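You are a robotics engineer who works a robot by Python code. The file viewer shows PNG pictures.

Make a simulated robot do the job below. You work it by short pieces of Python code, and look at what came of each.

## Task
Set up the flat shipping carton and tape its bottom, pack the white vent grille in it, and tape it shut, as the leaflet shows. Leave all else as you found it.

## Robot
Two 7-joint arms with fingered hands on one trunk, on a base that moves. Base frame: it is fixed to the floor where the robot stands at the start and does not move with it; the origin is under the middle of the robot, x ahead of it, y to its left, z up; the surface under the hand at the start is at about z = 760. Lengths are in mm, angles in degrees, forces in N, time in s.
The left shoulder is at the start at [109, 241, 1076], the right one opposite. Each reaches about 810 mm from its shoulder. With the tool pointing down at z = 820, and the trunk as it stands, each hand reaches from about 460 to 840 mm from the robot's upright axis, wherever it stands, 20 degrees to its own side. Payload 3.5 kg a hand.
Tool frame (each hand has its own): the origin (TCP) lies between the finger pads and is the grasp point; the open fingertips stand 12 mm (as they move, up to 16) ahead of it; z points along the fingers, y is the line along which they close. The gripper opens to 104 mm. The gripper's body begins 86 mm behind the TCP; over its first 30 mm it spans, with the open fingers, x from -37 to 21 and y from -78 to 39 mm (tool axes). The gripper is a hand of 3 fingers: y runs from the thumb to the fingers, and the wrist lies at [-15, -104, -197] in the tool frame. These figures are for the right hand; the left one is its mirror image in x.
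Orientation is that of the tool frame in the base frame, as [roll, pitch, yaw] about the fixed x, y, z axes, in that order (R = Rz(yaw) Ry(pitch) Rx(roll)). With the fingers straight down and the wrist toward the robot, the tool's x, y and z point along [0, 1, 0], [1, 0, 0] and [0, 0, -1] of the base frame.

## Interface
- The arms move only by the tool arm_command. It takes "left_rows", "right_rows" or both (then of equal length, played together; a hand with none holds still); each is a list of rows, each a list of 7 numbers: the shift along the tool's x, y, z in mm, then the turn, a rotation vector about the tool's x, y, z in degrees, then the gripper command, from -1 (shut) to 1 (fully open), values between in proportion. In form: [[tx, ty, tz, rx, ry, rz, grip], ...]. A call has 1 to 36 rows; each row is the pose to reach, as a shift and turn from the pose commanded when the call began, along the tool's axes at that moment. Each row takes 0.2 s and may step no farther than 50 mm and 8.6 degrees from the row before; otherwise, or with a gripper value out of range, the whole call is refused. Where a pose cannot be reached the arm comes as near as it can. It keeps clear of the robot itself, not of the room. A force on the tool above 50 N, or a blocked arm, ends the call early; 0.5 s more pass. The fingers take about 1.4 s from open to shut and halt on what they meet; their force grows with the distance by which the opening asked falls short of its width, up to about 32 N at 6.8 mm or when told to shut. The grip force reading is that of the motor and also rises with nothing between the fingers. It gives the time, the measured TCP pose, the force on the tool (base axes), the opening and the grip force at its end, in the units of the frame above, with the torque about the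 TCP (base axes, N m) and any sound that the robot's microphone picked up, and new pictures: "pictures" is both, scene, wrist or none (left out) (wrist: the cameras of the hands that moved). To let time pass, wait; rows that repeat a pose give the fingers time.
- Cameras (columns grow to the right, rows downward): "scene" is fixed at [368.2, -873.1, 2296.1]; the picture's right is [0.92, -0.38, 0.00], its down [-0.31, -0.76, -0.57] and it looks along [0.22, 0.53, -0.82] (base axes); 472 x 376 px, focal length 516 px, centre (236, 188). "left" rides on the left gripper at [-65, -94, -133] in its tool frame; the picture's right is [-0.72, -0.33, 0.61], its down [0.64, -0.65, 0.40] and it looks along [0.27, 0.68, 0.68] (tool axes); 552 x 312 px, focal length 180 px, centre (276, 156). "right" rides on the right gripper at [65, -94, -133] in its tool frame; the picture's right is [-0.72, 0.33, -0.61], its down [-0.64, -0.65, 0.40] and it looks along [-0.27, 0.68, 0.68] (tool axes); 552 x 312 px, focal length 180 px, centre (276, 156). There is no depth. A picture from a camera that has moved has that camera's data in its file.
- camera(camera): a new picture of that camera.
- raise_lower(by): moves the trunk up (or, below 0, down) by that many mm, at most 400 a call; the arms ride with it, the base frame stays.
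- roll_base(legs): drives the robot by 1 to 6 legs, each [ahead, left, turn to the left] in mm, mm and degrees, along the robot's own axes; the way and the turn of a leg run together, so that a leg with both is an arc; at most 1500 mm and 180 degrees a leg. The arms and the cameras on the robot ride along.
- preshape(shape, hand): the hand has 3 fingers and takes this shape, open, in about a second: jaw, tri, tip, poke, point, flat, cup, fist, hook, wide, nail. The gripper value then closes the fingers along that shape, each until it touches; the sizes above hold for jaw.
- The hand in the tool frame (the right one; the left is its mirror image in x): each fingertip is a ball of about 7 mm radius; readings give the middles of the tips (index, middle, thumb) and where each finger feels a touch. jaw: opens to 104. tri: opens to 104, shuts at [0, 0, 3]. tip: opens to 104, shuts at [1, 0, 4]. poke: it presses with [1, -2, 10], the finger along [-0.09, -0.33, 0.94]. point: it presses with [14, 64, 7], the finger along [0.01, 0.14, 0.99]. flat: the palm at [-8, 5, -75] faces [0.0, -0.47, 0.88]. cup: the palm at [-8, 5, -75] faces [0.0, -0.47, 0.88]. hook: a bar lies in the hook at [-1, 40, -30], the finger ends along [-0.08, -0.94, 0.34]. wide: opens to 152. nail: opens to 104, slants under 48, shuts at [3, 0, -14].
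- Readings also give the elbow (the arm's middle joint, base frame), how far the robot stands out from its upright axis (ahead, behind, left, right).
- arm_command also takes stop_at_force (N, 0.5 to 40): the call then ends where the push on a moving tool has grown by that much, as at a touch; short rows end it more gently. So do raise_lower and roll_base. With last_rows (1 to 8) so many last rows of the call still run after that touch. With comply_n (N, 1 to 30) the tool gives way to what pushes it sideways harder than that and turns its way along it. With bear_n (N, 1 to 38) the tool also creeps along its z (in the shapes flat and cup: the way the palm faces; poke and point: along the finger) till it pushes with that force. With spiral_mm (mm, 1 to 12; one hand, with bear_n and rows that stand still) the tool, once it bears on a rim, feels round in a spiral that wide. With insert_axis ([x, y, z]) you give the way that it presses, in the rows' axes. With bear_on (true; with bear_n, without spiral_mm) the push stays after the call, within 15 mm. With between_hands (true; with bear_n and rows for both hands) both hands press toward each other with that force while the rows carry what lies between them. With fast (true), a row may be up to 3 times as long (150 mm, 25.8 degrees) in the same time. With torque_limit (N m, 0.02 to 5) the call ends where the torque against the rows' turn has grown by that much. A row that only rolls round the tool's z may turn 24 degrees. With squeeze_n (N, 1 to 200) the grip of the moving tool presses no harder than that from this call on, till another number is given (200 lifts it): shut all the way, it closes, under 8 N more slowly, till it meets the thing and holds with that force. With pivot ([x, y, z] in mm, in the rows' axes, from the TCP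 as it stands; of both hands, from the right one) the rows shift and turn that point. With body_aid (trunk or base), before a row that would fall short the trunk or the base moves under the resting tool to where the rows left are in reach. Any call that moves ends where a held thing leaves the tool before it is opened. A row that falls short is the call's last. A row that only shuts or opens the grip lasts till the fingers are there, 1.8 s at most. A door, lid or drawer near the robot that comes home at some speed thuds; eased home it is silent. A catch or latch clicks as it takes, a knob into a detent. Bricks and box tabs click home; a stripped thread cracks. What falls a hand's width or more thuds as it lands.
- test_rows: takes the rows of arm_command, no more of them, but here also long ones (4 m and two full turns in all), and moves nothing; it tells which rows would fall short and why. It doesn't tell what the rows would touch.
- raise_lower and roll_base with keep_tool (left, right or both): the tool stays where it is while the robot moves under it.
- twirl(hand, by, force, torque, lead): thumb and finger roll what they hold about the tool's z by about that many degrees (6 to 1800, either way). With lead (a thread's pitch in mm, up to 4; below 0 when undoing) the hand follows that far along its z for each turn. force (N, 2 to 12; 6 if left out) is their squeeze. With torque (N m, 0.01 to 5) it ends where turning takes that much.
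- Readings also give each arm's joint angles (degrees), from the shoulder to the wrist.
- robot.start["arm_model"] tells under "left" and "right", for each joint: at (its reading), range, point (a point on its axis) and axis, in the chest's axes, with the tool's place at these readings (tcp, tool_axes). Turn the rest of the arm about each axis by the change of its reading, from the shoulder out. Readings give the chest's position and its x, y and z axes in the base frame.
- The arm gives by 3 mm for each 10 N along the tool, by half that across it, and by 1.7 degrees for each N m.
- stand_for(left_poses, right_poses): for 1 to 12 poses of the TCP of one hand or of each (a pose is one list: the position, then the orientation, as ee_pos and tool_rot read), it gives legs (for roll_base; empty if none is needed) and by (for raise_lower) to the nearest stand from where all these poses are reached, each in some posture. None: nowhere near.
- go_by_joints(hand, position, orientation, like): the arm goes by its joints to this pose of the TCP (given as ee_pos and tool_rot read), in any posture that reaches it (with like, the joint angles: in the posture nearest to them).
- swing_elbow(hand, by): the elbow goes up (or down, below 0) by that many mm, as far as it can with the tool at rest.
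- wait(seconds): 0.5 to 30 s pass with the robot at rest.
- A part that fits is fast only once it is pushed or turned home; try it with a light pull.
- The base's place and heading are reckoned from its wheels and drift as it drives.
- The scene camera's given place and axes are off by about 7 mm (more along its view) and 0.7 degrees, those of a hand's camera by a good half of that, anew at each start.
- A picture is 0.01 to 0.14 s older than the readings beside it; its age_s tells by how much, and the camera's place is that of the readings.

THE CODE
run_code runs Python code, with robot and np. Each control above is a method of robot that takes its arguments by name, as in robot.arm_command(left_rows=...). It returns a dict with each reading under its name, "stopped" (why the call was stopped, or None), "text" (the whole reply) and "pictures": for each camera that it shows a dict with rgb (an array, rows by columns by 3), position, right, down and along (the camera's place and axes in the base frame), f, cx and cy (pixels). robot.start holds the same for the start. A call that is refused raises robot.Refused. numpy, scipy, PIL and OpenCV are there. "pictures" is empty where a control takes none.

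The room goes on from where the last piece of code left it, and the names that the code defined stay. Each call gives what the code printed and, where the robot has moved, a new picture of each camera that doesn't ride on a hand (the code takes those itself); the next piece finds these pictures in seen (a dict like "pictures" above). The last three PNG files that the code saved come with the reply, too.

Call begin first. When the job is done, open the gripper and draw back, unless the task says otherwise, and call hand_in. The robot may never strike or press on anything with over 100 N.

Request:
begin()

```text
The code runs in /workdir/runs/start0.
time_s: 0.0
left_ee_pos: [489.3, 495.1, 984.3]
left_tool_rot: [180.0, 0.0, 90.0]
left_force: [0.8, 0.3, -0.2]
left_wrist_torque: [0.01, 0.0, -0.01]
left_gripper_width: 103.6
left_grip_force: 0.0
left_shape: jaw
left_fingertips: [[-6.3, 58.1, 2.5], [11.1, 59.0, 4.1], [0.1, -58.4, 1.9]]
left_joint angles: [34.2, 73.6, 15.5, 105.0, 74.2, -91.7, 10.1]
left_elbow: [159.4, 531.7, 1013.2]
right_ee_pos: [430.2, -315.3, 902.3]
right_tool_rot: [-180.0, 0.0, 90.0]
right_force: [0.6, -0.9, 1.0]
right_wrist_torque: [0.02, -0.02, 0.01]
right_gripper_width: 103.5
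right_grip_force: 0.1
right_shape: jaw
right_fingertips: [[5.6, 58.0, 2.8], [-10.5, 59.0, 3.5], [0.2, -58.5, 2.6]]
right_joint angles: [30.9, 50.9, 7.0, 143.7, 53.9, -108.9, 37.7]
right_elbow: [190.6, -475.3, 903.5]
trunk travel left (down, up): [-175.0, 579.0]
robot x, y, heading: [2.3, -0.9, -0.1]
stands out: [564.0, 240.0, 595.0, 554.0]
chest position: [89.7, 0.9, 1080.5]
chest axes: [[0.9685, 0.0, -0.2489], [0.0, 1.0, 0.0], [0.2489, 0.0, 0.9685]]
at 0 s; pictures: scene
```

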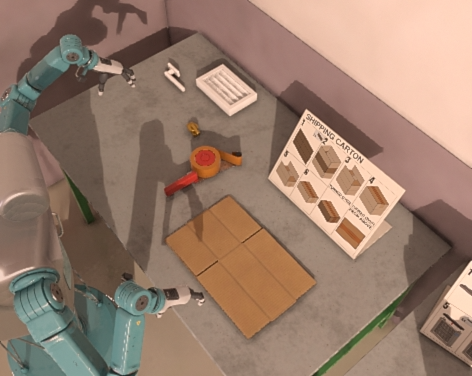

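```python
from PIL import Image
import json
print(robot.start.keys())
print(robot.start['arm_model'])
def sv(p,name,s=3):
    im=Image.fromarray(np.asarray(p['rgb']).astype(np.uint8))
    im=im.resize((int(im.width*s),int(im.height*s)),Image.LANCZOS); im.save(name)
for c in ['scene','left','right']:
    r=robot.camera(camera=c)
    p=r['pictures'][c]
    print({k:v for k,v in p.items() if k!='rgb'})
    sv(p,c+'.png',3 if c=='scene' else 2.5)
```

```text
dict_keys(['stopped', 'text', 'time_s', 'left_ee_pos', 'left_tool_rot', 'left_force', 'left_wrist_torque', 'left_gripper_width', 'left_grip_force', 'left_shape', 'left_fingertips', 'left_joint angles', 'left_elbow', 'right_ee_pos', 'right_tool_rot', 'right_force', 'right_wrist_torque', 'right_gripper_width', 'right_grip_force', 'right_shape', 'right_fingertips', 'right_joint angles', 'right_elbow', 'trunk travel left (down, up)', 'robot x, y, heading', 'stands out', 'chest position', 'chest axes', 'pictures', 'arm_model'])
{'left': {'at': [34.18, 73.56, 15.49, 104.96, 74.23, -91.74, 10.06], 'range': [[-66.0, 170.0], [-23.0, 147.0], [-147.0, 147.0], [2.0, 144.0], [-164.0, 164.0], [-115.0, 115.0], [-172.0, 172.0]], 'point': [[20.0, 173.5, 0.0], [20.0, 240.5, 0.0], [34.4, 327.3, -21.2], [86.7, 532.0, -49.0], [148.6, 543.6, 20.3], [260.3, 510.6, 169.5], [303.3, 510.6, 135.2]], 'axis': [[0.0, -1.0, 0.0], [0.8273, 0.0, 0.5617], [-0.159, -0.9591, 0.2341], [0.7402, -0.2727, -0.6146], [-0.5902, 0.1745, -0.7882], [-0.1089, -0.9846, -0.1365], [-0.7816, 0.0, 0.6238]], 'slides': [False, False, False, False, False, False, False], 'tcp': [410.5, 495.4, 4.5], 'tool_axes': [[0.0, 1.0, 0.0], [0.9685, 0.0, 0.2488], [0.2488, 0.0, -0.9685]]}, 'right': {'at': [30.91, 50.89, 7.05, 143.71, 53.86, -108.87, 37.75], 'range': [[-66.0, 170.0], [-23.0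, 147.0], [-147.0, 147.0], [2.0, 144.0], [-164.0, 164.0], [-115.0, 115.0], [-172.0, 172.0]], 'point': [[20.0, -173.5, 0.0], [20.0, -240.5, 0.0], [49.3, -310.7, -49.0], [140.8, -476.8, -146.2], [183.9, -440.1, -71.7], [224.4, -330.4, 77.2], [267.4, -330.4, 42.9]], 'axis': [[0.0, -1.0, 0.0], [-0.858, 0.0, -0.5137], [0.324, -0.776, -0.5412], [-0.5008, -0.626, 0.5977], [0.2138, 0.5797, 0.7863], [0.382, -0.7904, 0.4789], [0.7816, -0.0001, -0.6238]], 'slides': [False, False, False, False, False, False, False], 'tcp': [374.6, -315.3, -87.9], 'tool_axes': [[-0.0002, 1.0, -0.0005], [0.9685, 0.0003, 0.2488], [0.2488, -0.0004, -0.9685]]}}
{'position': array([ 368.2, -873.1, 2296.1]), 'right': array([ 0.9246, -0.3809,  0.    ]), 'down': array([-0.3126, -0.7588, -0.5713]), 'along': array([ 0.2176,  0.5283, -0.8207]), 'f': 516.5, 'cx': 236.0, 'cy': 188.0, 'age_s': 0.02}
{'position': array([ 393.9,  430.5, 1116.1]), 'right': array([-0.3246, -0.7198, -0.6137]), 'down': array([-0.6538,  0.6396, -0.4044]), 'along': array([ 0.6835,  0.27  , -0.6781]), 'f': 179.6, 'cx': 276.0, 'cy': 156.0, 'age_s': 0.019}
{'position': array([ 335.7, -249.6, 1034.6]), 'right': array([ 0.3262, -0.7196,  0.613 ]), 'down': array([-0.6527, -0.6405, -0.4045]), 'along': array([ 0.6837, -0.2682, -0.6787]), 'f': 179.6, 'cx': 276.0, 'cy': 156.0, 'age_s': 0.04}
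at 0 s; pictures: scene.png, left.png, right.png
```

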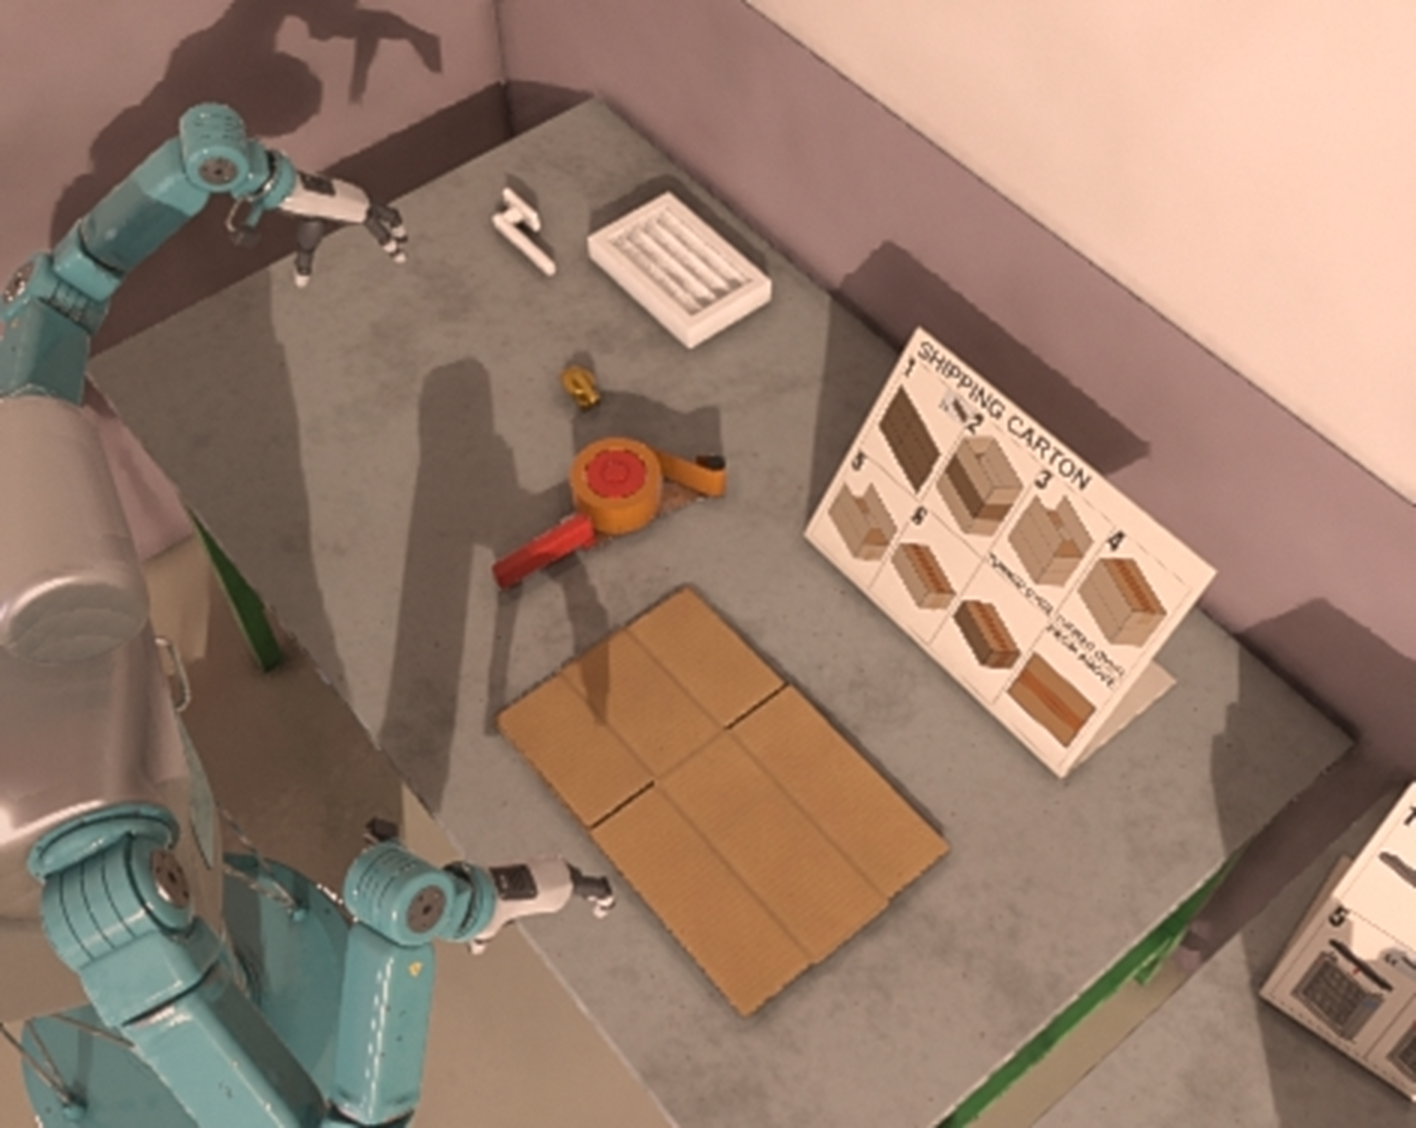

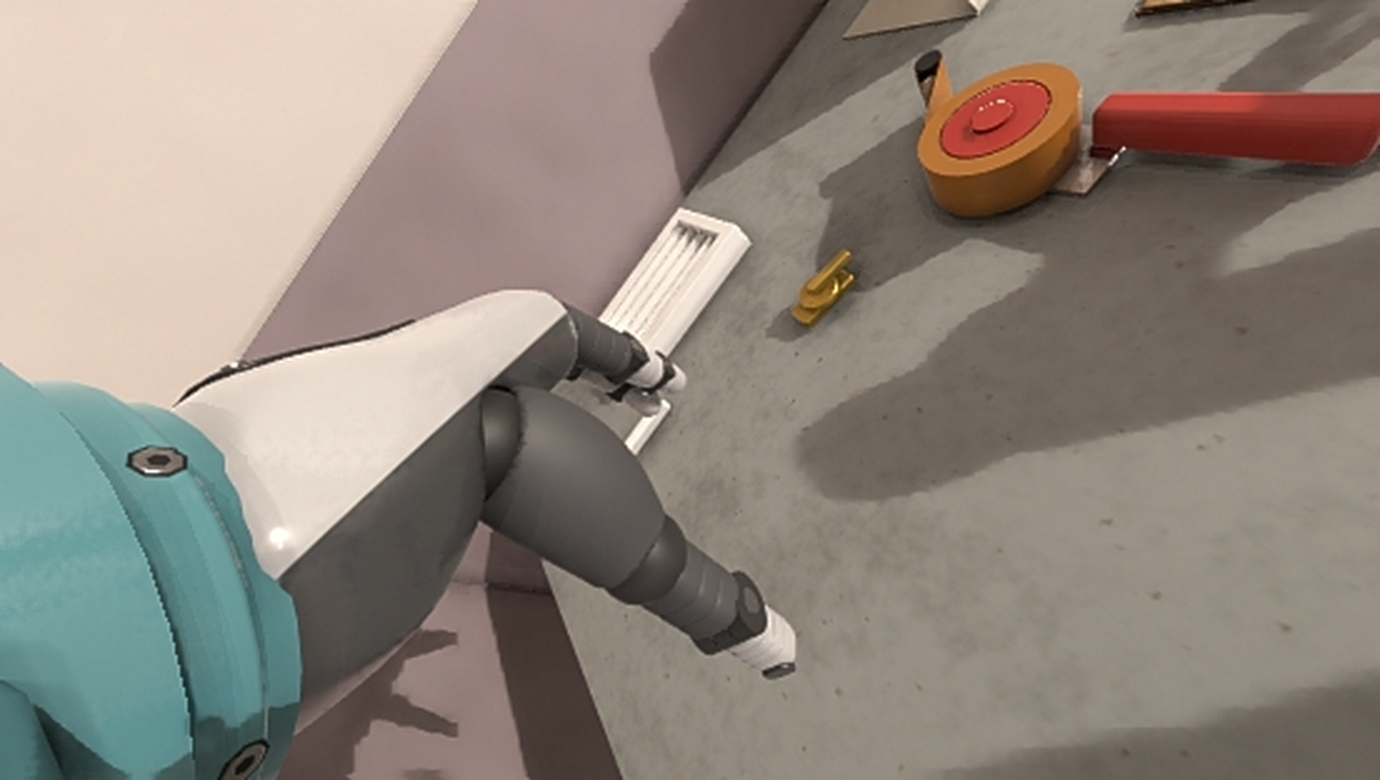

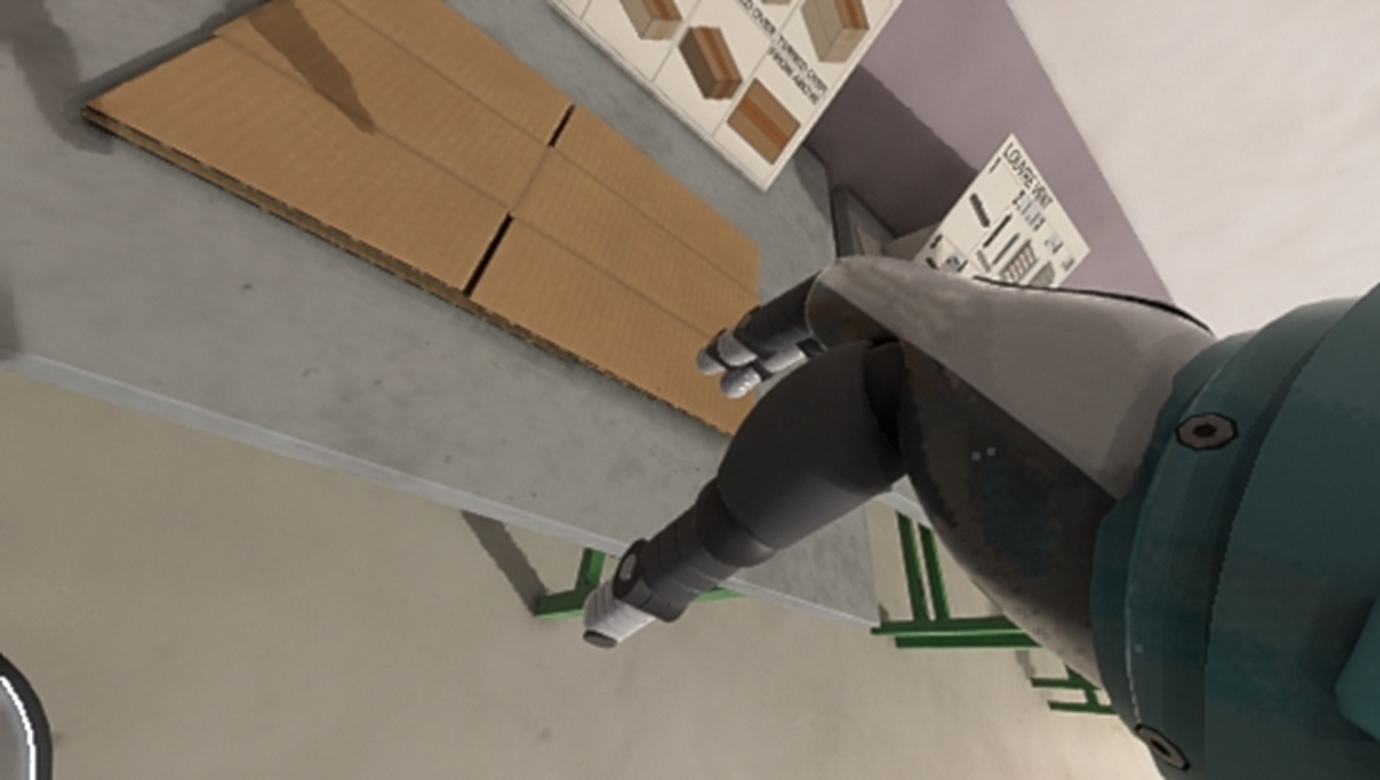

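```python
from scipy.spatial.transform import Rotation as Rot, Slerp
import cv2, time
np.set_printoptions(precision=1,suppress=True,linewidth=160)
S={}
def upd(r):
    for k,v in r.items():
        if k not in('pictures','text'): S[k]=v
    return r
upd(robot.start)
def R_of(rpy): return Rot.from_euler('xyz',rpy,degrees=True).as_matrix()
def rpy_of(R): return Rot.from_matrix(R).as_euler('xyz',degrees=True)
def pose(h): return np.array(S[h+'_ee_pos'],float),R_of(S[h+'_tool_rot'])
def unit(v):
    v=np.array(v,float); return v/np.linalg.norm(v)
def ray(p,u,v):
    return np.array(p['position']),unit(np.array(p['along'])+np.array(p['right'])*(u-p['cx'])/p['f']+np.array(p['down'])*(v-p['cy'])/p['f'])
def onz(p,u,v,z=760,s=1):
    o,d=ray(p,u/s,v/s); return o+d*(z-o[2])/d[2]
def proj(p,X):
    X=np.array(X,float)-np.array(p['position'])
    z=X@np.array(p['along'])
    return np.stack([p['cx']+p['f']*(X@np.array(p['right']))/z,p['cy']+p['f']*(X@np.array(p['down']))/z],-1)
def tri(obs):
    A=np.zeros((3,3));b=np.zeros(3);rs=[]
    for p,u,v in obs:
        o,d=ray(p,u,v);M=np.eye(3)-np.outer(d,d);A+=M;b+=M@o;rs.append((o,M))
    X=np.linalg.solve(A,b)
    return X,[round(float(np.linalg.norm(M@(X-o))),1) for o,M in rs]
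def cam(c): return robot.camera(camera=c)['pictures'][c]
sc0=cam('scene'); l0=cam('left'); r0=cam('right')
for n,(u,v) in dict(c1=(498,718),c2=(686,586),c3=(948,848),c4=(748,1016),s1=(592,828),s2=(654,783),s3=(727,729),s4=(788,686),
  t1=(597,96),t2=(1355,742),t3=(90,362),t4=(675,1125),leafL=(806,535),leafR=(1062,778),g1=(690,347),g2=(771,300),g3=(590,255),
  hand=(500,588),roll=(625,530),tip=(720,495),brass=(582,395),handle=(530,240)).items():
    print(n,onz(sc0,u,v,762,3))
```

```text
c1 [475.2   8.9 762. ]
c2 [738.5  94.8 762. ]
c3 [ 871.4 -325.7  762. ]
c4 [ 601.7 -411.4  762. ]
s1 [ 527.2 -158.7  762. ]
s2 [ 608.5 -133.9  762. ]
s3 [ 708.7 -102.5  762. ]
s4 [794.8 -77.6 762. ]
t1 [949.9 984.4 762. ]
t2 [1350.9 -384.9  762. ]
t3 [141.2 728.7 762. ]
t4 [ 494.7 -482.4  762. ]
leafL [902.2 108.7 762. ]
leafR [1025.9 -299.3  762. ]
g1 [887.3 450.4 762. ]
g2 [1022.4  488.6  762. ]
g3 [823. 665. 762.]
hand [532.1 176.7 762. ]
roll [700.3 200.1 762. ]
tip [828.6 205.5 762. ]
brass [725.2 425.6 762. ]
handle [754.9 725.5 762. ]
at 0 s; pictures: none, as the robot has not moved
```

```python
G={'left':1.0,'right':1.0}
CMD={'left':None,'right':None}
def cmdpose(h):
    return CMD[h] if CMD[h] is not None else pose(h)
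def st(hs=('left','right')):
    for h in ([hs] if isinstance(hs,str) else hs):
        print(' ',h,'p',np.array(S[h+'_ee_pos']),'rpy',np.array(S[h+'_tool_rot']),'F',np.array(S[h+'_force']),'T',S[h+'_wrist_torque'],'w',S[h+'_gripper_width'],'gf',S[h+'_grip_force'],'j',np.round(S[h+'_joint angles']).astype(int))
def interp(p0,R0,g0,wps,step,rstep):
    out=[]
    for w in wps:
        p1,R1=np.array(w[0],float),w[1]; g1=w[2] if len(w)>2 and w[2] is not None else g0
        rv=Rot.from_matrix(R0.T@R1).as_rotvec()
        n=max(1,int(np.ceil(max(np.linalg.norm(p1-p0)/step,np.degrees(np.linalg.norm(rv))/rstep)-1e-6)))
        for i in range(1,n+1):
            out.append((p0+(p1-p0)*i/n,R0@Rot.from_rotvec(rv*i/n).as_matrix(),g1))
        p0,R0,g0=p1,R1,g1
    return out
def torows(p0,R0,ps):
    return [list(map(float,list(R0.T@(p-p0))+list(np.degrees(Rot.from_matrix(R0.T@R).as_rotvec()))+[g])) for p,R,g in ps]
LAST={}
def extra(r):
    skip=('time_s','left_','right_','trunk travel','robot x','stands out','chest','at ')
    L=[l for l in r['text'].split('\n') if l.strip() and not l.startswith(skip)]
    return L
def play(paths,quiet=False,**kw):
    # paths: dict hand-> list of (p,R,g), equal length
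    n=len(next(iter(paths.values()))); i=0; r=None
    while i<n:
        a={}
        for h,ps in paths.items():
            p0,R0=cmdpose(h); a[h+'_rows']=torows(p0,R0,ps[i:i+36])
        r=upd(robot.arm_command(**a,**kw)); LAST['r']=r
        for h,ps in paths.items():
            e=ps[i:i+36][-1]; G[h]=e[2]
            pm,Rm=pose(h)
            if r['stopped'] or any(k in kw for k in('bear_n','comply_n','spiral_mm')) or 'short' in r['text']: CMD[h]=None
            else: CMD[h]=(e[0],e[1])
        ex=extra(r)
        if ex: print('   >>',' | '.join(ex))
        if r['stopped']: break
        i+=36
    if not quiet: st(list(paths))
    return r
def resync(h):
    CMD[h]=None
def path(h,wps,step=30,rstep=6,**kw):
    p0,R0=cmdpose(h)
    return play({h:interp(p0,R0,G[h],wps,step,rstep)},**kw)
def mv(h,p=None,R=None,g=None,d=None,step=30,rstep=6,**kw):
    p0,R0=cmdpose(h)
    if p is None: p=p0+(np.array(d,float) if d is not None else 0)
    if R is None: R=R0
    return path(h,[(p,R,g)],step,rstep,**kw)
def mv2(L,Rr,step=30,rstep=6,**kw):
    ps={}
    tg={'left':L,'right':Rr}; n=1
    for h,w in tg.items():
        p0,R0=cmdpose(h); n=max(n,len(interp(p0,R0,G[h],[w],step,rstep)))
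    for h,w in tg.items():
        p0,R0=cmdpose(h); p1=np.array(w[0],float); rv=Rot.from_matrix(R0.T@w[1]).as_rotvec(); g=w[2] if len(w)>2 and w[2] is not None else G[h]
        ps[h]=[(p0+(p1-p0)*i/n,R0@Rot.from_rotvec(rv*i/n).as_matrix(),g) for i in range(1,n+1)]
    return play(ps,**kw)
def test(h,wps):
    p0,R0=cmdpose(h)
    ps=[(np.array(w[0],float),w[1],G[h]) for w in wps]
    r=robot.test_rows(**{h+'_rows':torows(p0,R0,ps)})
    print('test',h,':',r['text'].replace('\n',' | ')[:700]); return r
def Rzy(z,y):
    z=unit(z); y=np.array(y,float); y=unit(y-z*(y@z)); return np.stack([np.cross(y,z),y,z],1)
def Rz(a): return Rot.from_euler('z',a,degrees=True).as_matrix()
def Rax(ax,a): return Rot.from_rotvec(unit(ax)*np.radians(a)).as_matrix()
CAMT={'right':(np.array([65,-94,-133.]),unit([-0.27,0.68,0.68])),'left':(np.array([-65,-94,-133.]),unit([0.27,0.68,0.68]))}
def call(f,**kw):
    r=upd(getattr(robot,f)(**kw)); LAST['r']=r
    ex=extra(r)
    if ex: print('   >>',' | '.join(ex))
    return r
# leaflet centre
print(tri([(sc0,1062/3,778/3),(r0,765/2.5,190/2.5)]))
Rt=Rzy([1,0.3,-0.75],[0.6,0.2,1])
Rt=Rzy([0.62,0.35,-0.7],[0.8,0.1,0.6])
print(Rt@CAMT['right'][1], Rt@CAMT['right'][0])
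r=test('right',[([700,-230,1000],Rzy([0.25,0.1,-1],[1,0.3,0]))])
```

```text
(array([1016.8, -311.7,  776.1]), [6.9, 6.9])
[ 1.   0.  -0.1] [-169.6    8.4   43.7]
test right : every row is in reach | right fingertips at the last pose, as now bent (base frame): [[753.0, -208.0, 1013.0], [759.0, -224.0, 1011.0], [646.0, -246.0, 983.0]]
at 0 s; pictures: scene
```

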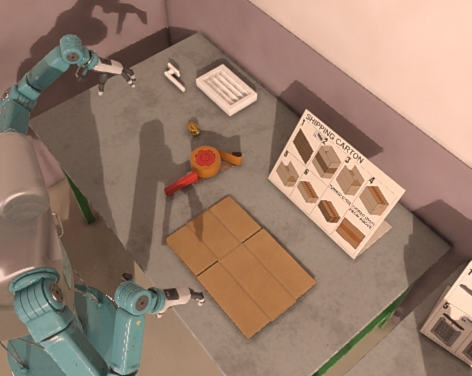

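```python
R1=Rzy([0.35,0.15,-1],[1,0.35,0])
mv('right',[780,-230,960],R1)
p=cam('right'); sv(p,'a.png',3); lf1=p
```

```text
>> right joints allow a turn about the tool's z of: [90.0, -40.0]
  right p [ 778.8 -229.2  960.1] rpy [159.2  -1.3 109.2] F [ 0.5  0.2 -0.1] T [0.0, 0.03, 0.01] w 103.9 gf 0.1 j [ 81  22 -27  64  46 -63  -5]
at 3 s; pictures: scene, a.png
```

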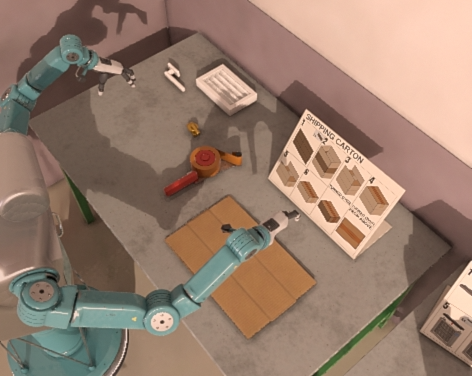

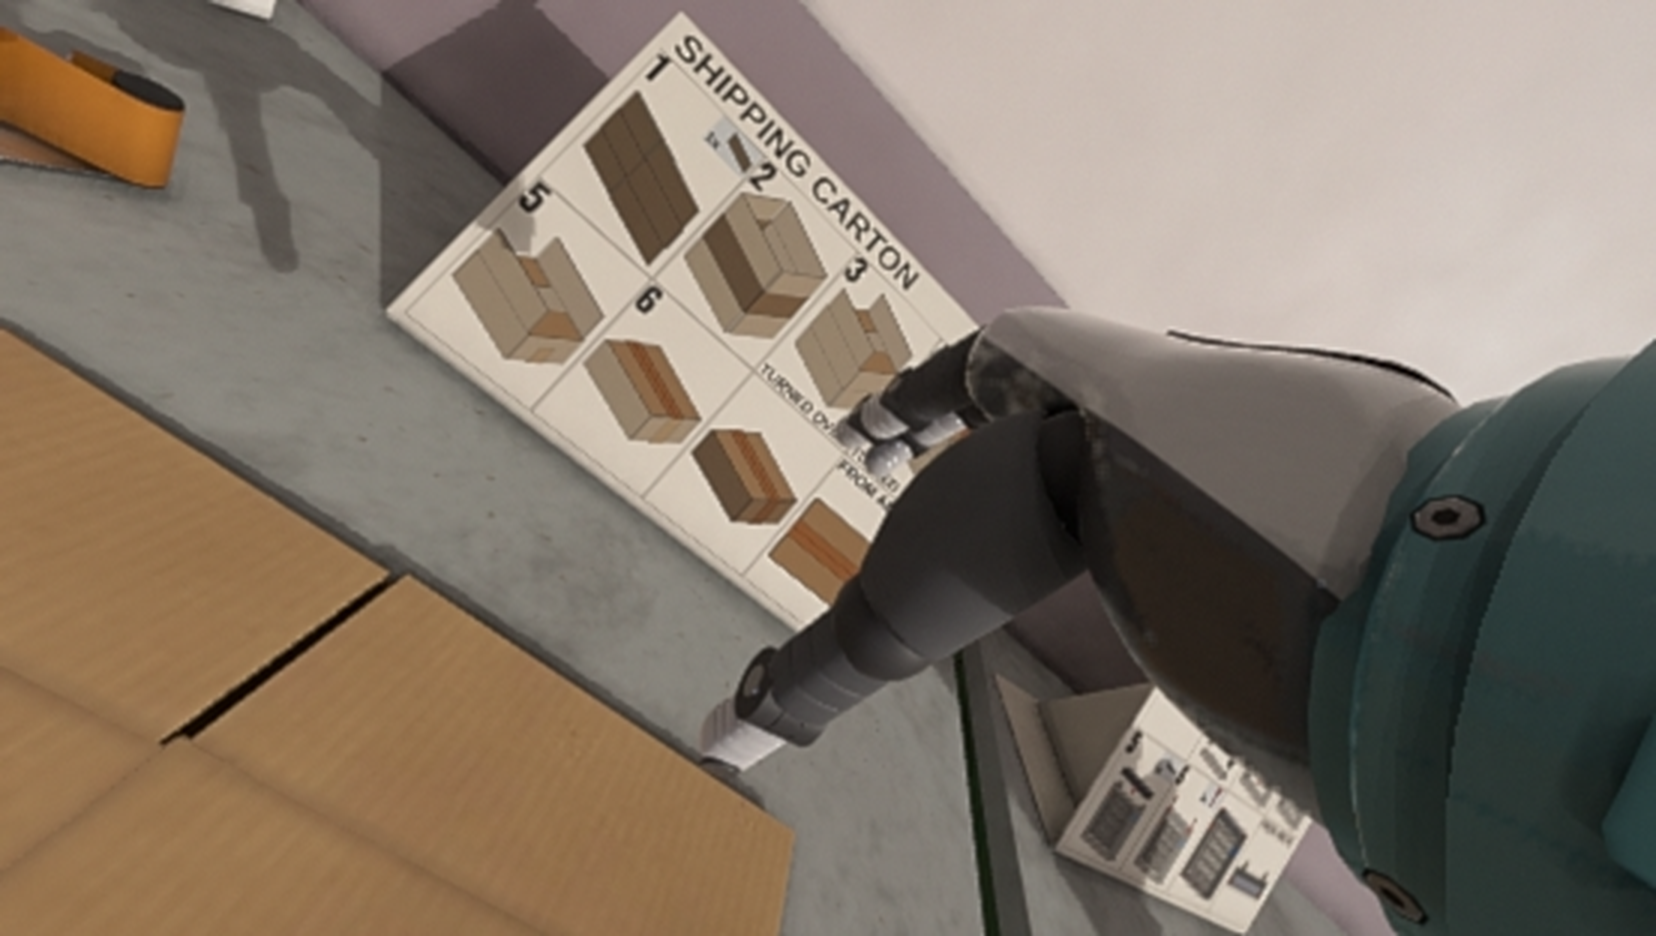

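```python
def vview(p,target,fov=60,size=1000,up=(0,0,1),name=None,asp=0.75):
    o=np.array(p['position']); a=unit(np.array(target,float)-o); rt=unit(np.cross(a,up)); dn=np.cross(a,rt)
    W=size;H=int(size*asp); f=W/2/np.tan(np.radians(fov/2))
    u,v=np.meshgrid(np.arange(W),np.arange(H))
    D=a+rt*((u-W/2)/f)[...,None]+dn*((v-H/2)/f)[...,None]
    z=D@np.array(p['along']); z=np.where(z<1e-3,1e-3,z)
    mu=(p['cx']+p['f']*(D@np.array(p['right']))/z-0.5).astype(np.float32); mv_=(p['cy']+p['f']*(D@np.array(p['down']))/z-0.5).astype(np.float32)
    im=cv2.remap(np.asarray(p['rgb']).astype(np.uint8),mu,mv_,cv2.INTER_CUBIC)
    q=dict(rgb=im,position=o,right=rt,down=dn,along=a,f=f,cx=W/2,cy=H/2)
    if name: Image.fromarray(im).save(name)
    return q
X,e=tri([(sc0,919/3,327/3),(lf1,682/3,12/3)]);print('top left',X,e)
X,e=tri([(sc0,806/3,535/3),(lf1,388/3,313/3)]);print('bot left',X,e)
test('right',[([850,-290,930],R1)])
mv('right',[850,-290,930],R1)
p=cam('right'); lf2=p
q=vview(p,[990,-130,880],90,1400,name='a.png')
```

```text
top left [1045.7  139.7 1033.2] [7.8, 7.8]
bot left [908.6 105.7 753.9] [8.4, 8.4]
test right : right hand would fall short: row 1 (row 1: the arm is stretched; short by 23.0 mm and 0.0 degrees; the last pose is in reach with the trunk moved by -50.0 mm; with body_aid the robot looks for a place from which the rows are in reach) | right fingertips at the last pose, as now bent (base frame): [[901.0, -266.0, 948.0], [908.0, -282.0, 947.0], [799.0, -307.0, 908.0]]
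   >> right hand out of reach, approached as far as the arm can: row 4 (row 4: the arm is stretched; short by 23.0 mm and 0.0 degrees) | right joints allow a turn about the tool's z of: [0.0, 0.0]
  right p [ 832.4 -277.3  937.2] rpy [159.1  -1.4 109.1] F [ 0.3 -0.1  0.6] T [-0.02, 0.04, -0.01] w 103.9 gf 0.0 j [ 97  14 -23  18  56 -49 -35]
at 4 s; pictures: scene, a.png
```

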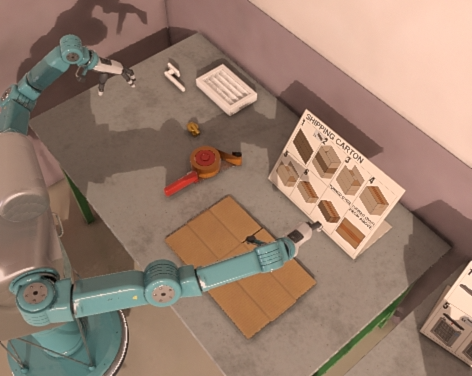

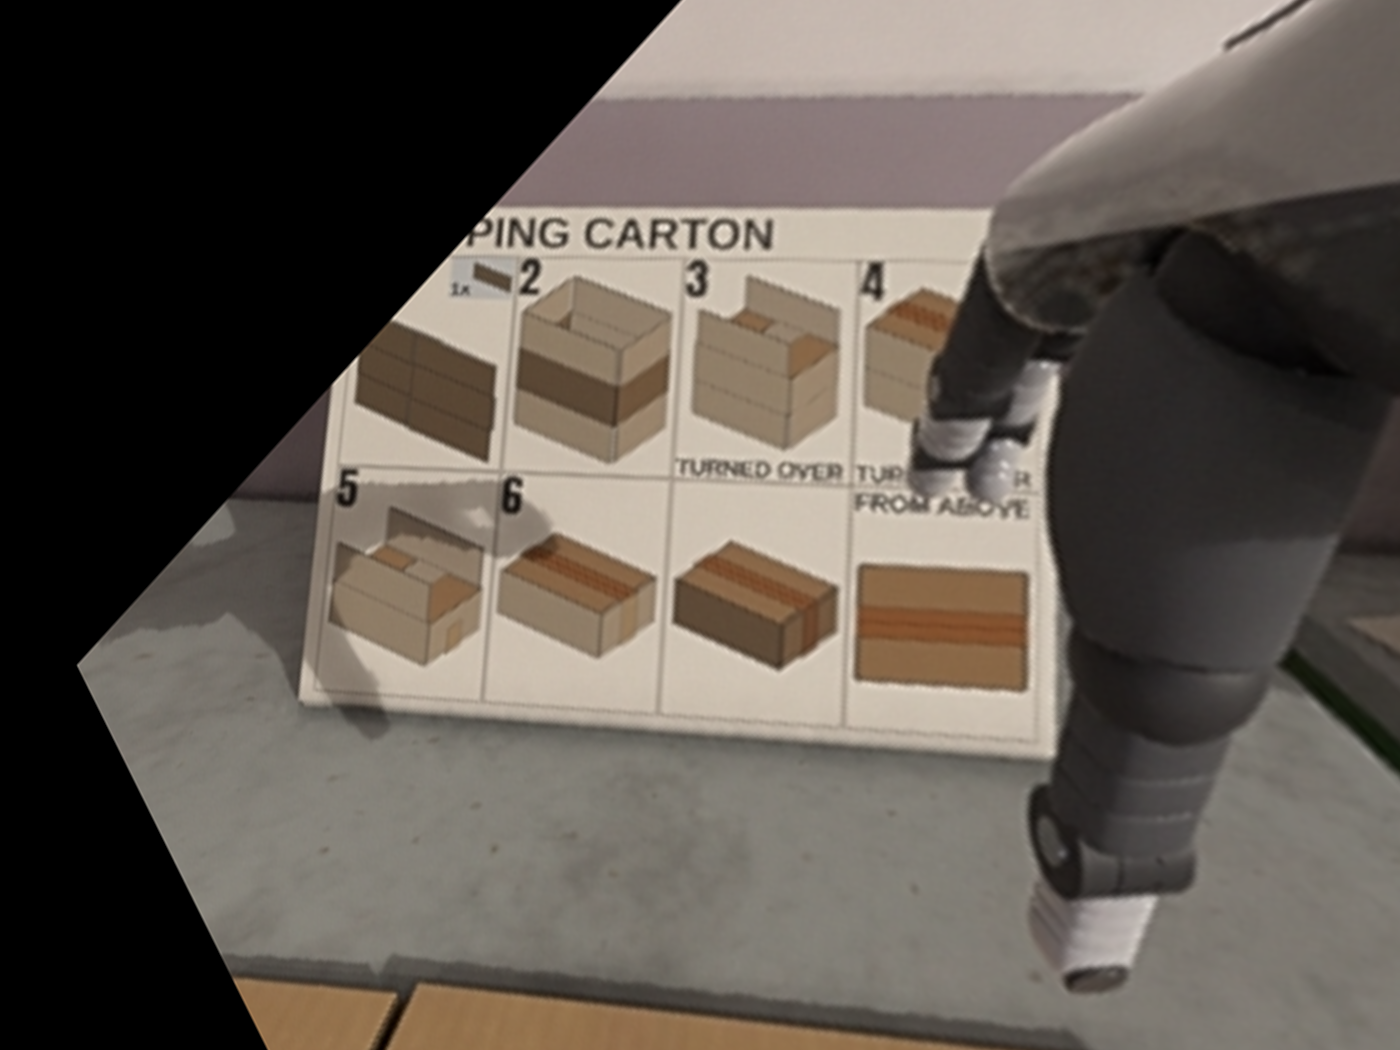

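```python
q=vview(lf2,[1000,-170,870],45,1400,name='a.png')
mv('right',[560,-300,1000],R_of([180,0,90]))
TH=16.3; W_=Rz(-TH)   # base -> table frame
def pose(h): return W_@np.array(S[h+'_ee_pos'],float),W_@R_of(S[h+'_tool_rot'])
def force(h): return W_@np.array(S[h+'_force'],float)
def torque(h): return W_@np.array(S[h+'_wrist_torque'],float)
def cv(p):
    q=dict(p)
    for k in('position','right','down','along'): q[k]=W_@np.array(p[k],float)
    return q
def cam(c): 
    q=cv(robot.camera(camera=c)['pictures'][c]); q['name']=c
    if c!='scene': q['pose']=pose(c)
    return q
def st(hs=('left','right')):
    for h in ([hs] if isinstance(hs,str) else hs):
        p,R=pose(h)
        print(' ',h,'p',p,'z',[round(float(a),2) for a in R[:,2]],'y',[round(float(a),2) for a in R[:,1]],'F',force(h),'T',[round(float(a),2) for a in torque(h)],'w',S[h+'_gripper_width'],'gf',S[h+'_grip_force'],'j',np.round(S[h+'_joint angles']).astype(int))
def basepose():
    x,y,a=S['robot x, y, heading']; p=W_@np.array([x,y,0]); return np.array([p[0],p[1],a-TH])
def goto(u,v,a=0,**kw):
    b=basepose(); d=Rz(-b[2])@np.array([u-b[0],v-b[1],0]); legs=[]
    if np.linalg.norm(d)>1: legs.append([float(d[0]),float(d[1]),0])
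    if abs(a-b[2])>0.3: legs.append([0,0,float(a-b[2])])
    r=call('roll_base',legs=legs,**kw); CMD['left']=CMD['right']=None; print('base',basepose()); return r
def trunk(by,**kw):
    r=call('raise_lower',by=by,**kw); CMD['left']=CMD['right']=None; print('chest',W_@np.array(S['chest position']),S['trunk travel left (down, up)']); return r
CMD['left']=CMD['right']=None
sc0,l0,r0,lf1,lf2=[cv(p) for p in(sc0,l0,r0,lf1,lf2)]
goto(0,0,0)
st(); print(S['stands out'])
```

```text
   >> right joints allow a turn about the tool's z of: [140.0, -120.0]
  right p [ 561.8 -299.8 1001. ] rpy [-180.    -0.1   90. ] F [0.  0.4 1.3] T [-0.01, 0.01, 0.0] w 103.9 gf 0.1 j [  78   48  -29  111   57 -107   36]
base [0.1 0.7 1. ]
  left p [477.5 507.9 982.5] z [0.0, -0.01, -1.0] y [1.0, 0.02, 0.0] F [0.1 0.1 0.8] T [-0.06, -0.05, -0.02] w 103.6 gf 0.1 j [ 34  73  16 105  74 -92  10]
  right p [ 564.3 -287.1 1000.6] z [-0.0, -0.0, -1.0] y [1.0, 0.02, -0.0] F [ 0.2  0.7 -0.5] T [0.01, -0.01, -0.03] w 103.9 gf 0.1 j [  79   48  -29  111   57 -107   36]
[638.0, 240.0, 596.0, 533.0]
at 9 s; pictures: scene, a.png
```

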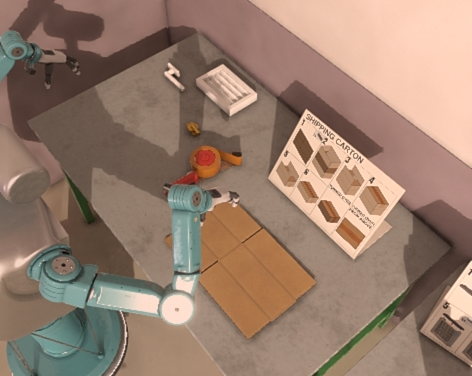

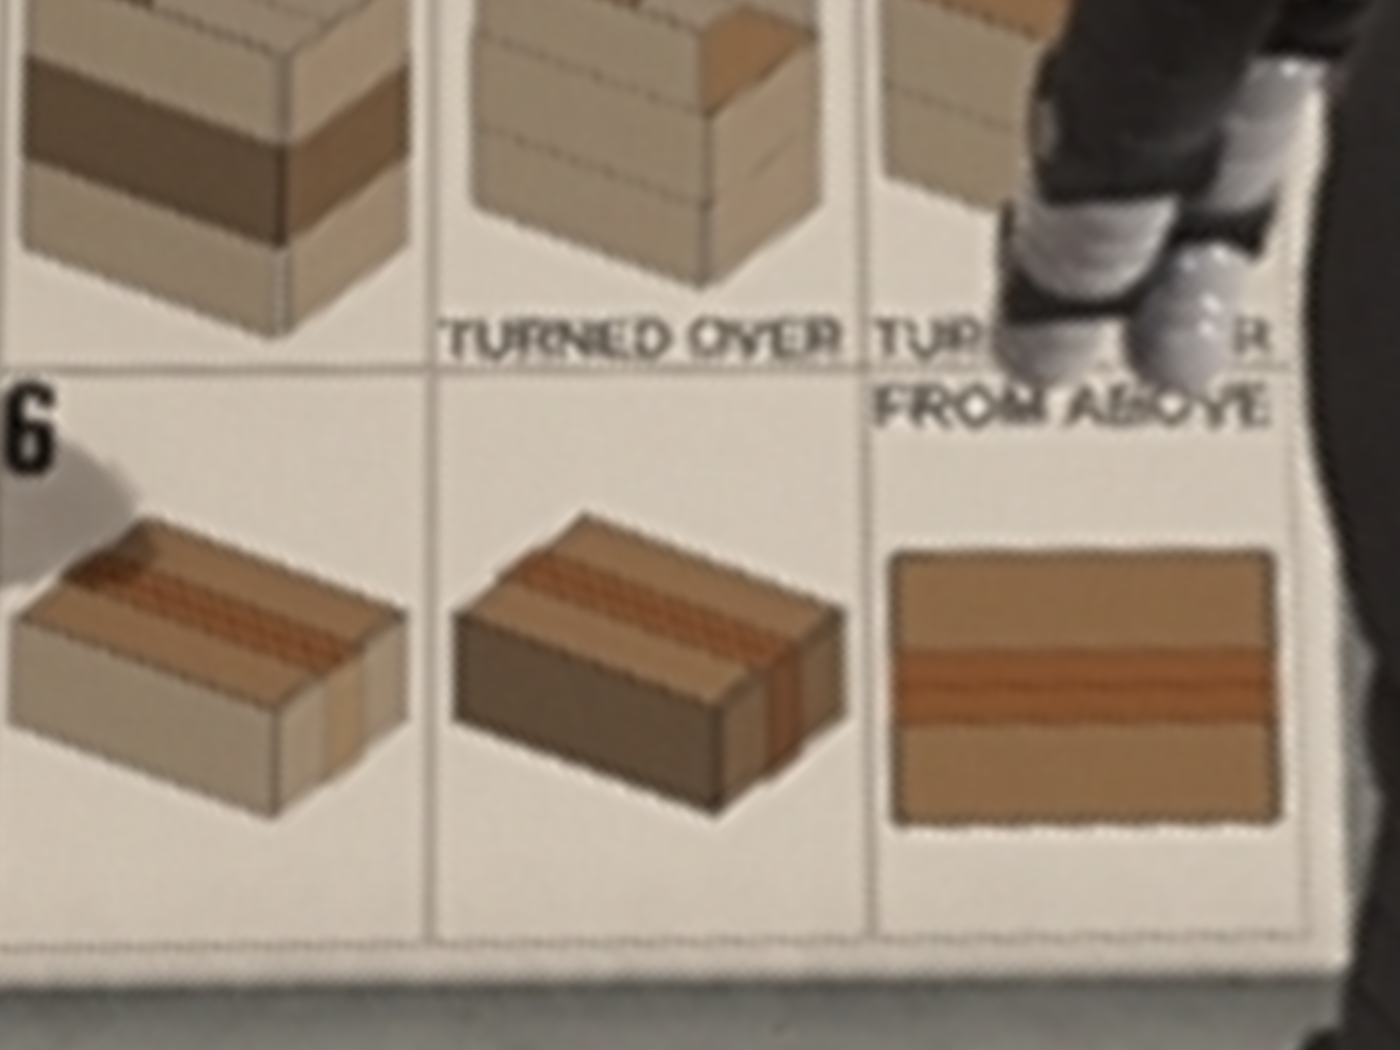

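```python
DOWN=Rzy([0,0,-1],[1,0,0])
def lookpose(h,campos,target,yhint):
    # tool pose whose camera stands at campos and looks at target; tool y as near to yhint as may be
    c,a=CAMT[h]; d=unit(np.array(target,float)-np.array(campos,float))
    def fr(a,b):
        b=unit(np.array(b,float)-a*(np.array(b,float)@a)); return np.stack([a,b,np.cross(a,b)],1)
    R=fr(d,yhint)@fr(a,[0,1,0]).T
    return np.array(campos,float)-R@c,R
Rl=Rzy([-0.15,0,-1],[1,-0.3,0])
test('left',[([740,150,900],Rl)])
mv('left',[740,150,900],Rl)
g1=cam('left'); vview(g1,[720,0,780],80,1400,name='a.png'); sv(g1,'b.png',2)
```

```text
test left : every row is in reach | left fingertips at the last pose, as now bent (base frame): [[725.0, 343.0, 889.0], [726.0, 360.0, 887.0], [609.0, 351.0, 906.0]]
   >> left joints allow a turn about the tool's z of: [10.0, -40.0]
  left p [739.6 148.  899.2] z [-0.15, 0.01, -0.99] y [0.95, -0.29, -0.15] F [ 0.1 -0.4  0.5] T [-0.0, -0.05, -0.01] w 103.6 gf 0.1 j [ 97   3 -42  29  46 -76  -1]
at 12 s; pictures: scene, a.png, b.png
```

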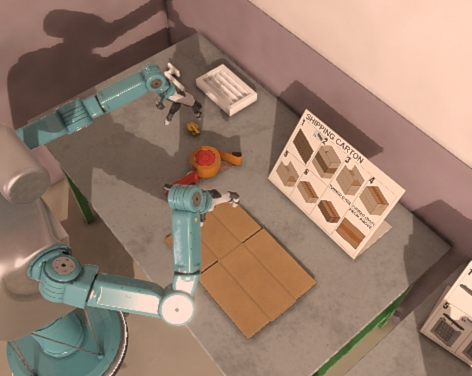

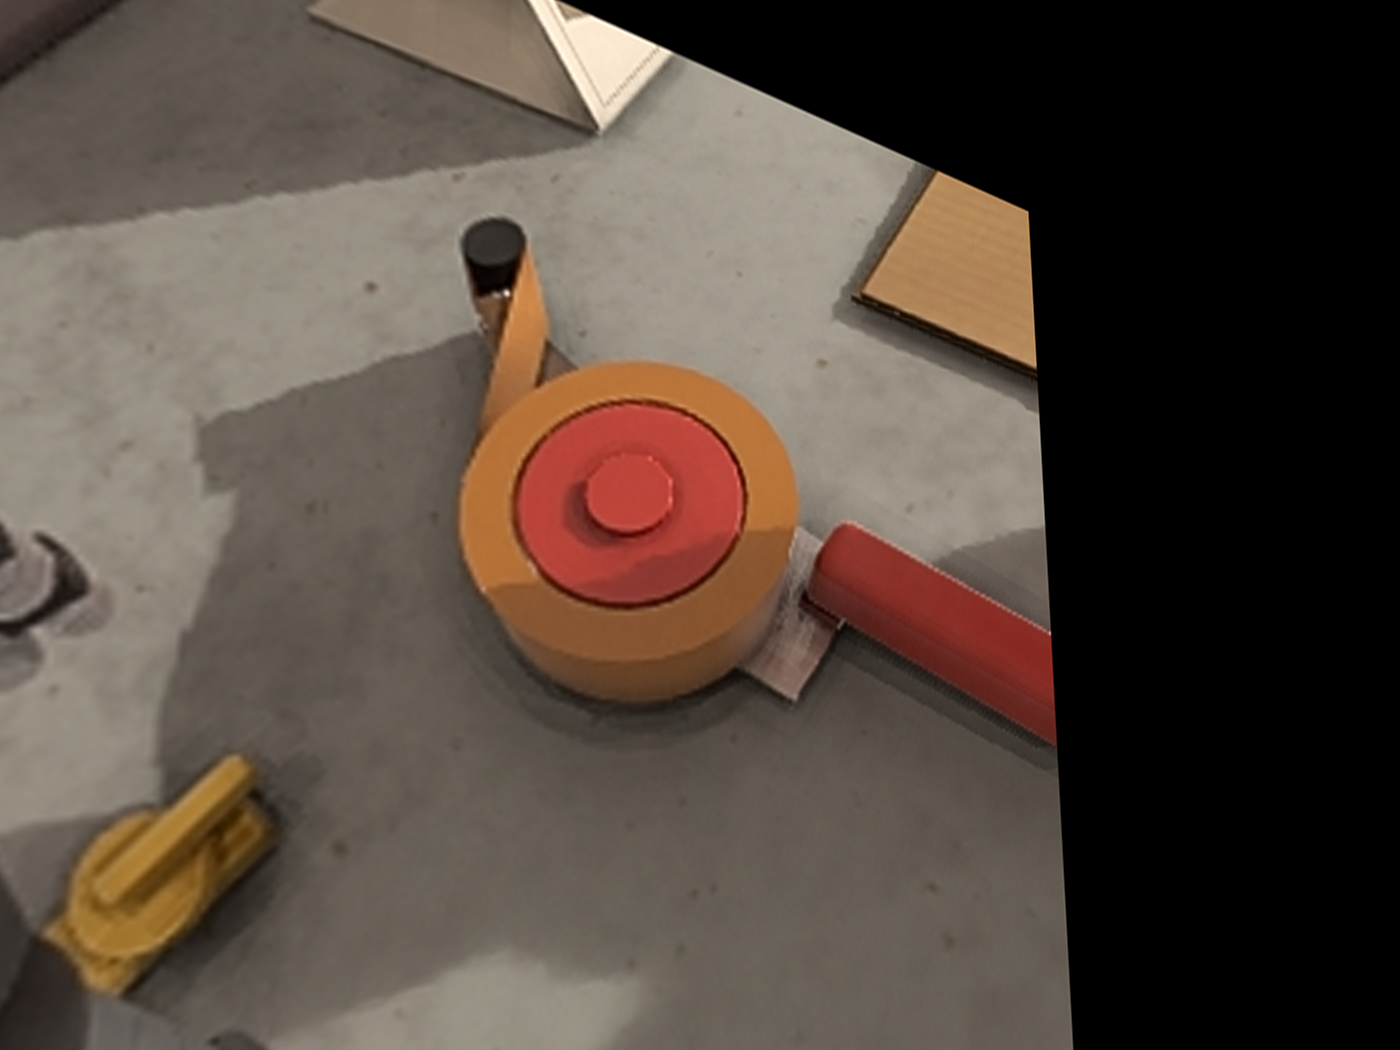

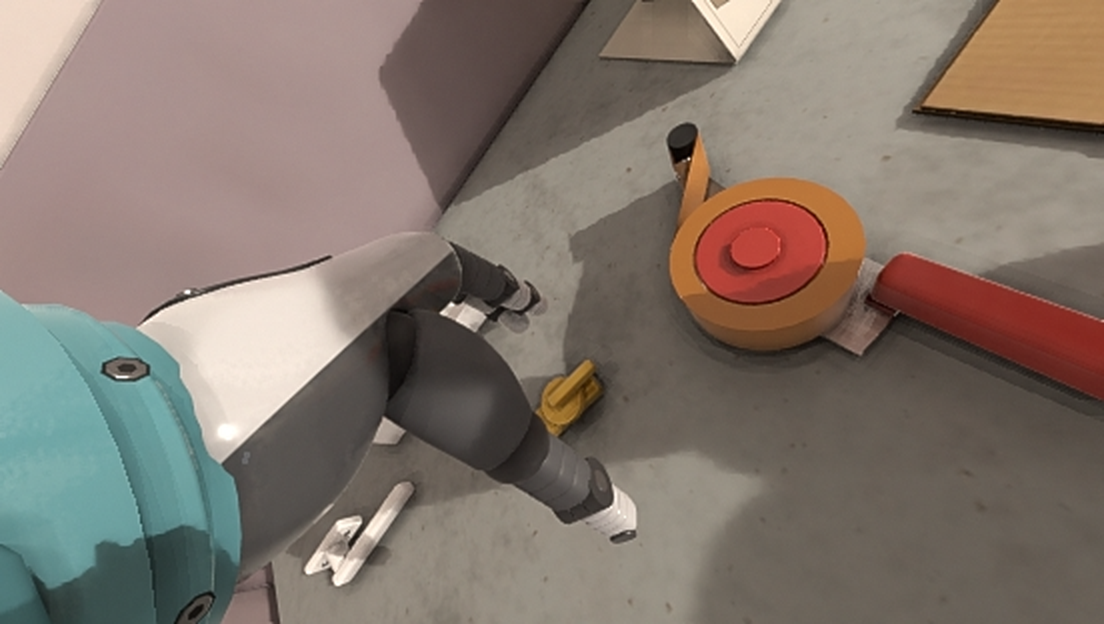

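```python
def ortho(p,u0,u1,v0,v1,z,sc=3,name=None,grid=20):
    # picture: up = +u, left = +v
    H=int((u1-u0)*sc);W=int((v1-v0)*sc)
    c,r=np.meshgrid(np.arange(W),np.arange(H))
    X=np.stack([u1-r/sc,v1-c/sc,np.full(c.shape,float(z))],-1)
    uv=proj(p,X).astype(np.float32)-0.5
    im=cv2.remap(np.asarray(p['rgb']).astype(np.uint8),uv[...,0],uv[...,1],cv2.INTER_CUBIC)
    if grid:
        ov=im.copy()
        for u in range(int(np.ceil(u0/grid))*grid,int(u1)+1,grid):
            y=int((u1-u)*sc); cv2.line(ov,(0,y),(W,y),(0,255,255),1); cv2.putText(im,str(u),(2,y-2),0,0.45,(0,0,255),1);cv2.putText(ov,str(u),(2,y-2),0,0.45,(0,0,255),1)
        for v in range(int(np.ceil(v0/grid))*grid,int(v1)+1,grid):
            x=int((v1-v)*sc); cv2.line(ov,(x,0),(x,H),(0,255,255),1); cv2.putText(im,str(v),(x+2,12),0,0.45,(0,0,255),1);cv2.putText(ov,str(v),(x+2,12),0,0.45,(0,0,255),1)
        im=cv2.addWeighted(im,0.75,ov,0.25,0)
    if name: Image.fromarray(im).save(name)
    return im
mv('left',[680,150,950],Rl)
goto(60,0,0)
p,R=lookpose('left',[770,20,1010],[800,80,800],[1,0,-0.5]); print(p,R.T)
test('left',[(p,R)])
```

```text
>> left joints allow a turn about the tool's z of: [40.0, -80.0]
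  left p [681.  147.3 949. ] z [-0.15, 0.01, -0.99] y [0.95, -0.29, -0.14] F [ 0.3  0.1 -0.5] T [0.02, 0.03, -0.01] w 103.8 gf 0.0 j [ 90  14 -40  64  47 -94  14]
base [60.5  1.6  0.2]
[764.1  83.2 846.5] [[-0.1  1.  -0. ]
 [ 0.8  0.1 -0.6]
 [-0.6 -0.1 -0.8]]
test left : left hand would fall short: row 1 (row 1: the arm is stretched; short by 52.0 mm and 16.0 degrees; no clear posture reaches the last pose from here; it does with the base 100.0 mm ahead and 0.0 to the left; it does with the tool turned by [11.0, -28.0, 0.0] degrees about the base axes; with body_aid the robot looks for a place from which the rows are in reach) | left fingertips at the last pose, as now bent (base frame): [[753.0, 305.0, 810.0], [748.0, 321.0, 808.0], [662.0, 278.0, 879.0]]
at 15 s; pictures: scene
```

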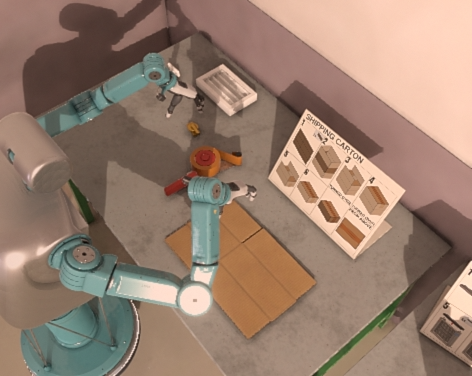

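```python
trunk(-60)
Rl2=Rzy([0.1,0,-1],[1,-0.2,0])
r=test('left',[([860,70,860],Rl2)])
if 'every row' in r['text']:
    path('left',[([800,90,900],Rl2),([860,70,860],Rl2)])
    g2=cam('left'); vview(g2,[810,-30,790],60,1200,name='a.png'); ortho(g2,680,880,-110,70,810,5,'b.png')
```

```text
chest [ 173.8    0.8 1021.4] [-115.0, 639.0]
test left : every row is in reach | left fingertips at the last pose, as now bent (base frame): [[865.0, 307.0, 862.0], [864.0, 324.0, 861.0], [748.0, 303.0, 851.0]]
   >> left joints allow a turn about the tool's z of: [20.0, -30.0]
  left p [862.   70.4 860.6] z [0.1, -0.0, -0.99] y [0.97, -0.2, 0.1] F [ 0.4 -0.6  0.1] T [-0.02, 0.01, 0.0] w 103.8 gf 0.0 j [ 97  -2 -40  38  29 -67  15]
at 18 s; pictures: scene, a.png, b.png
```

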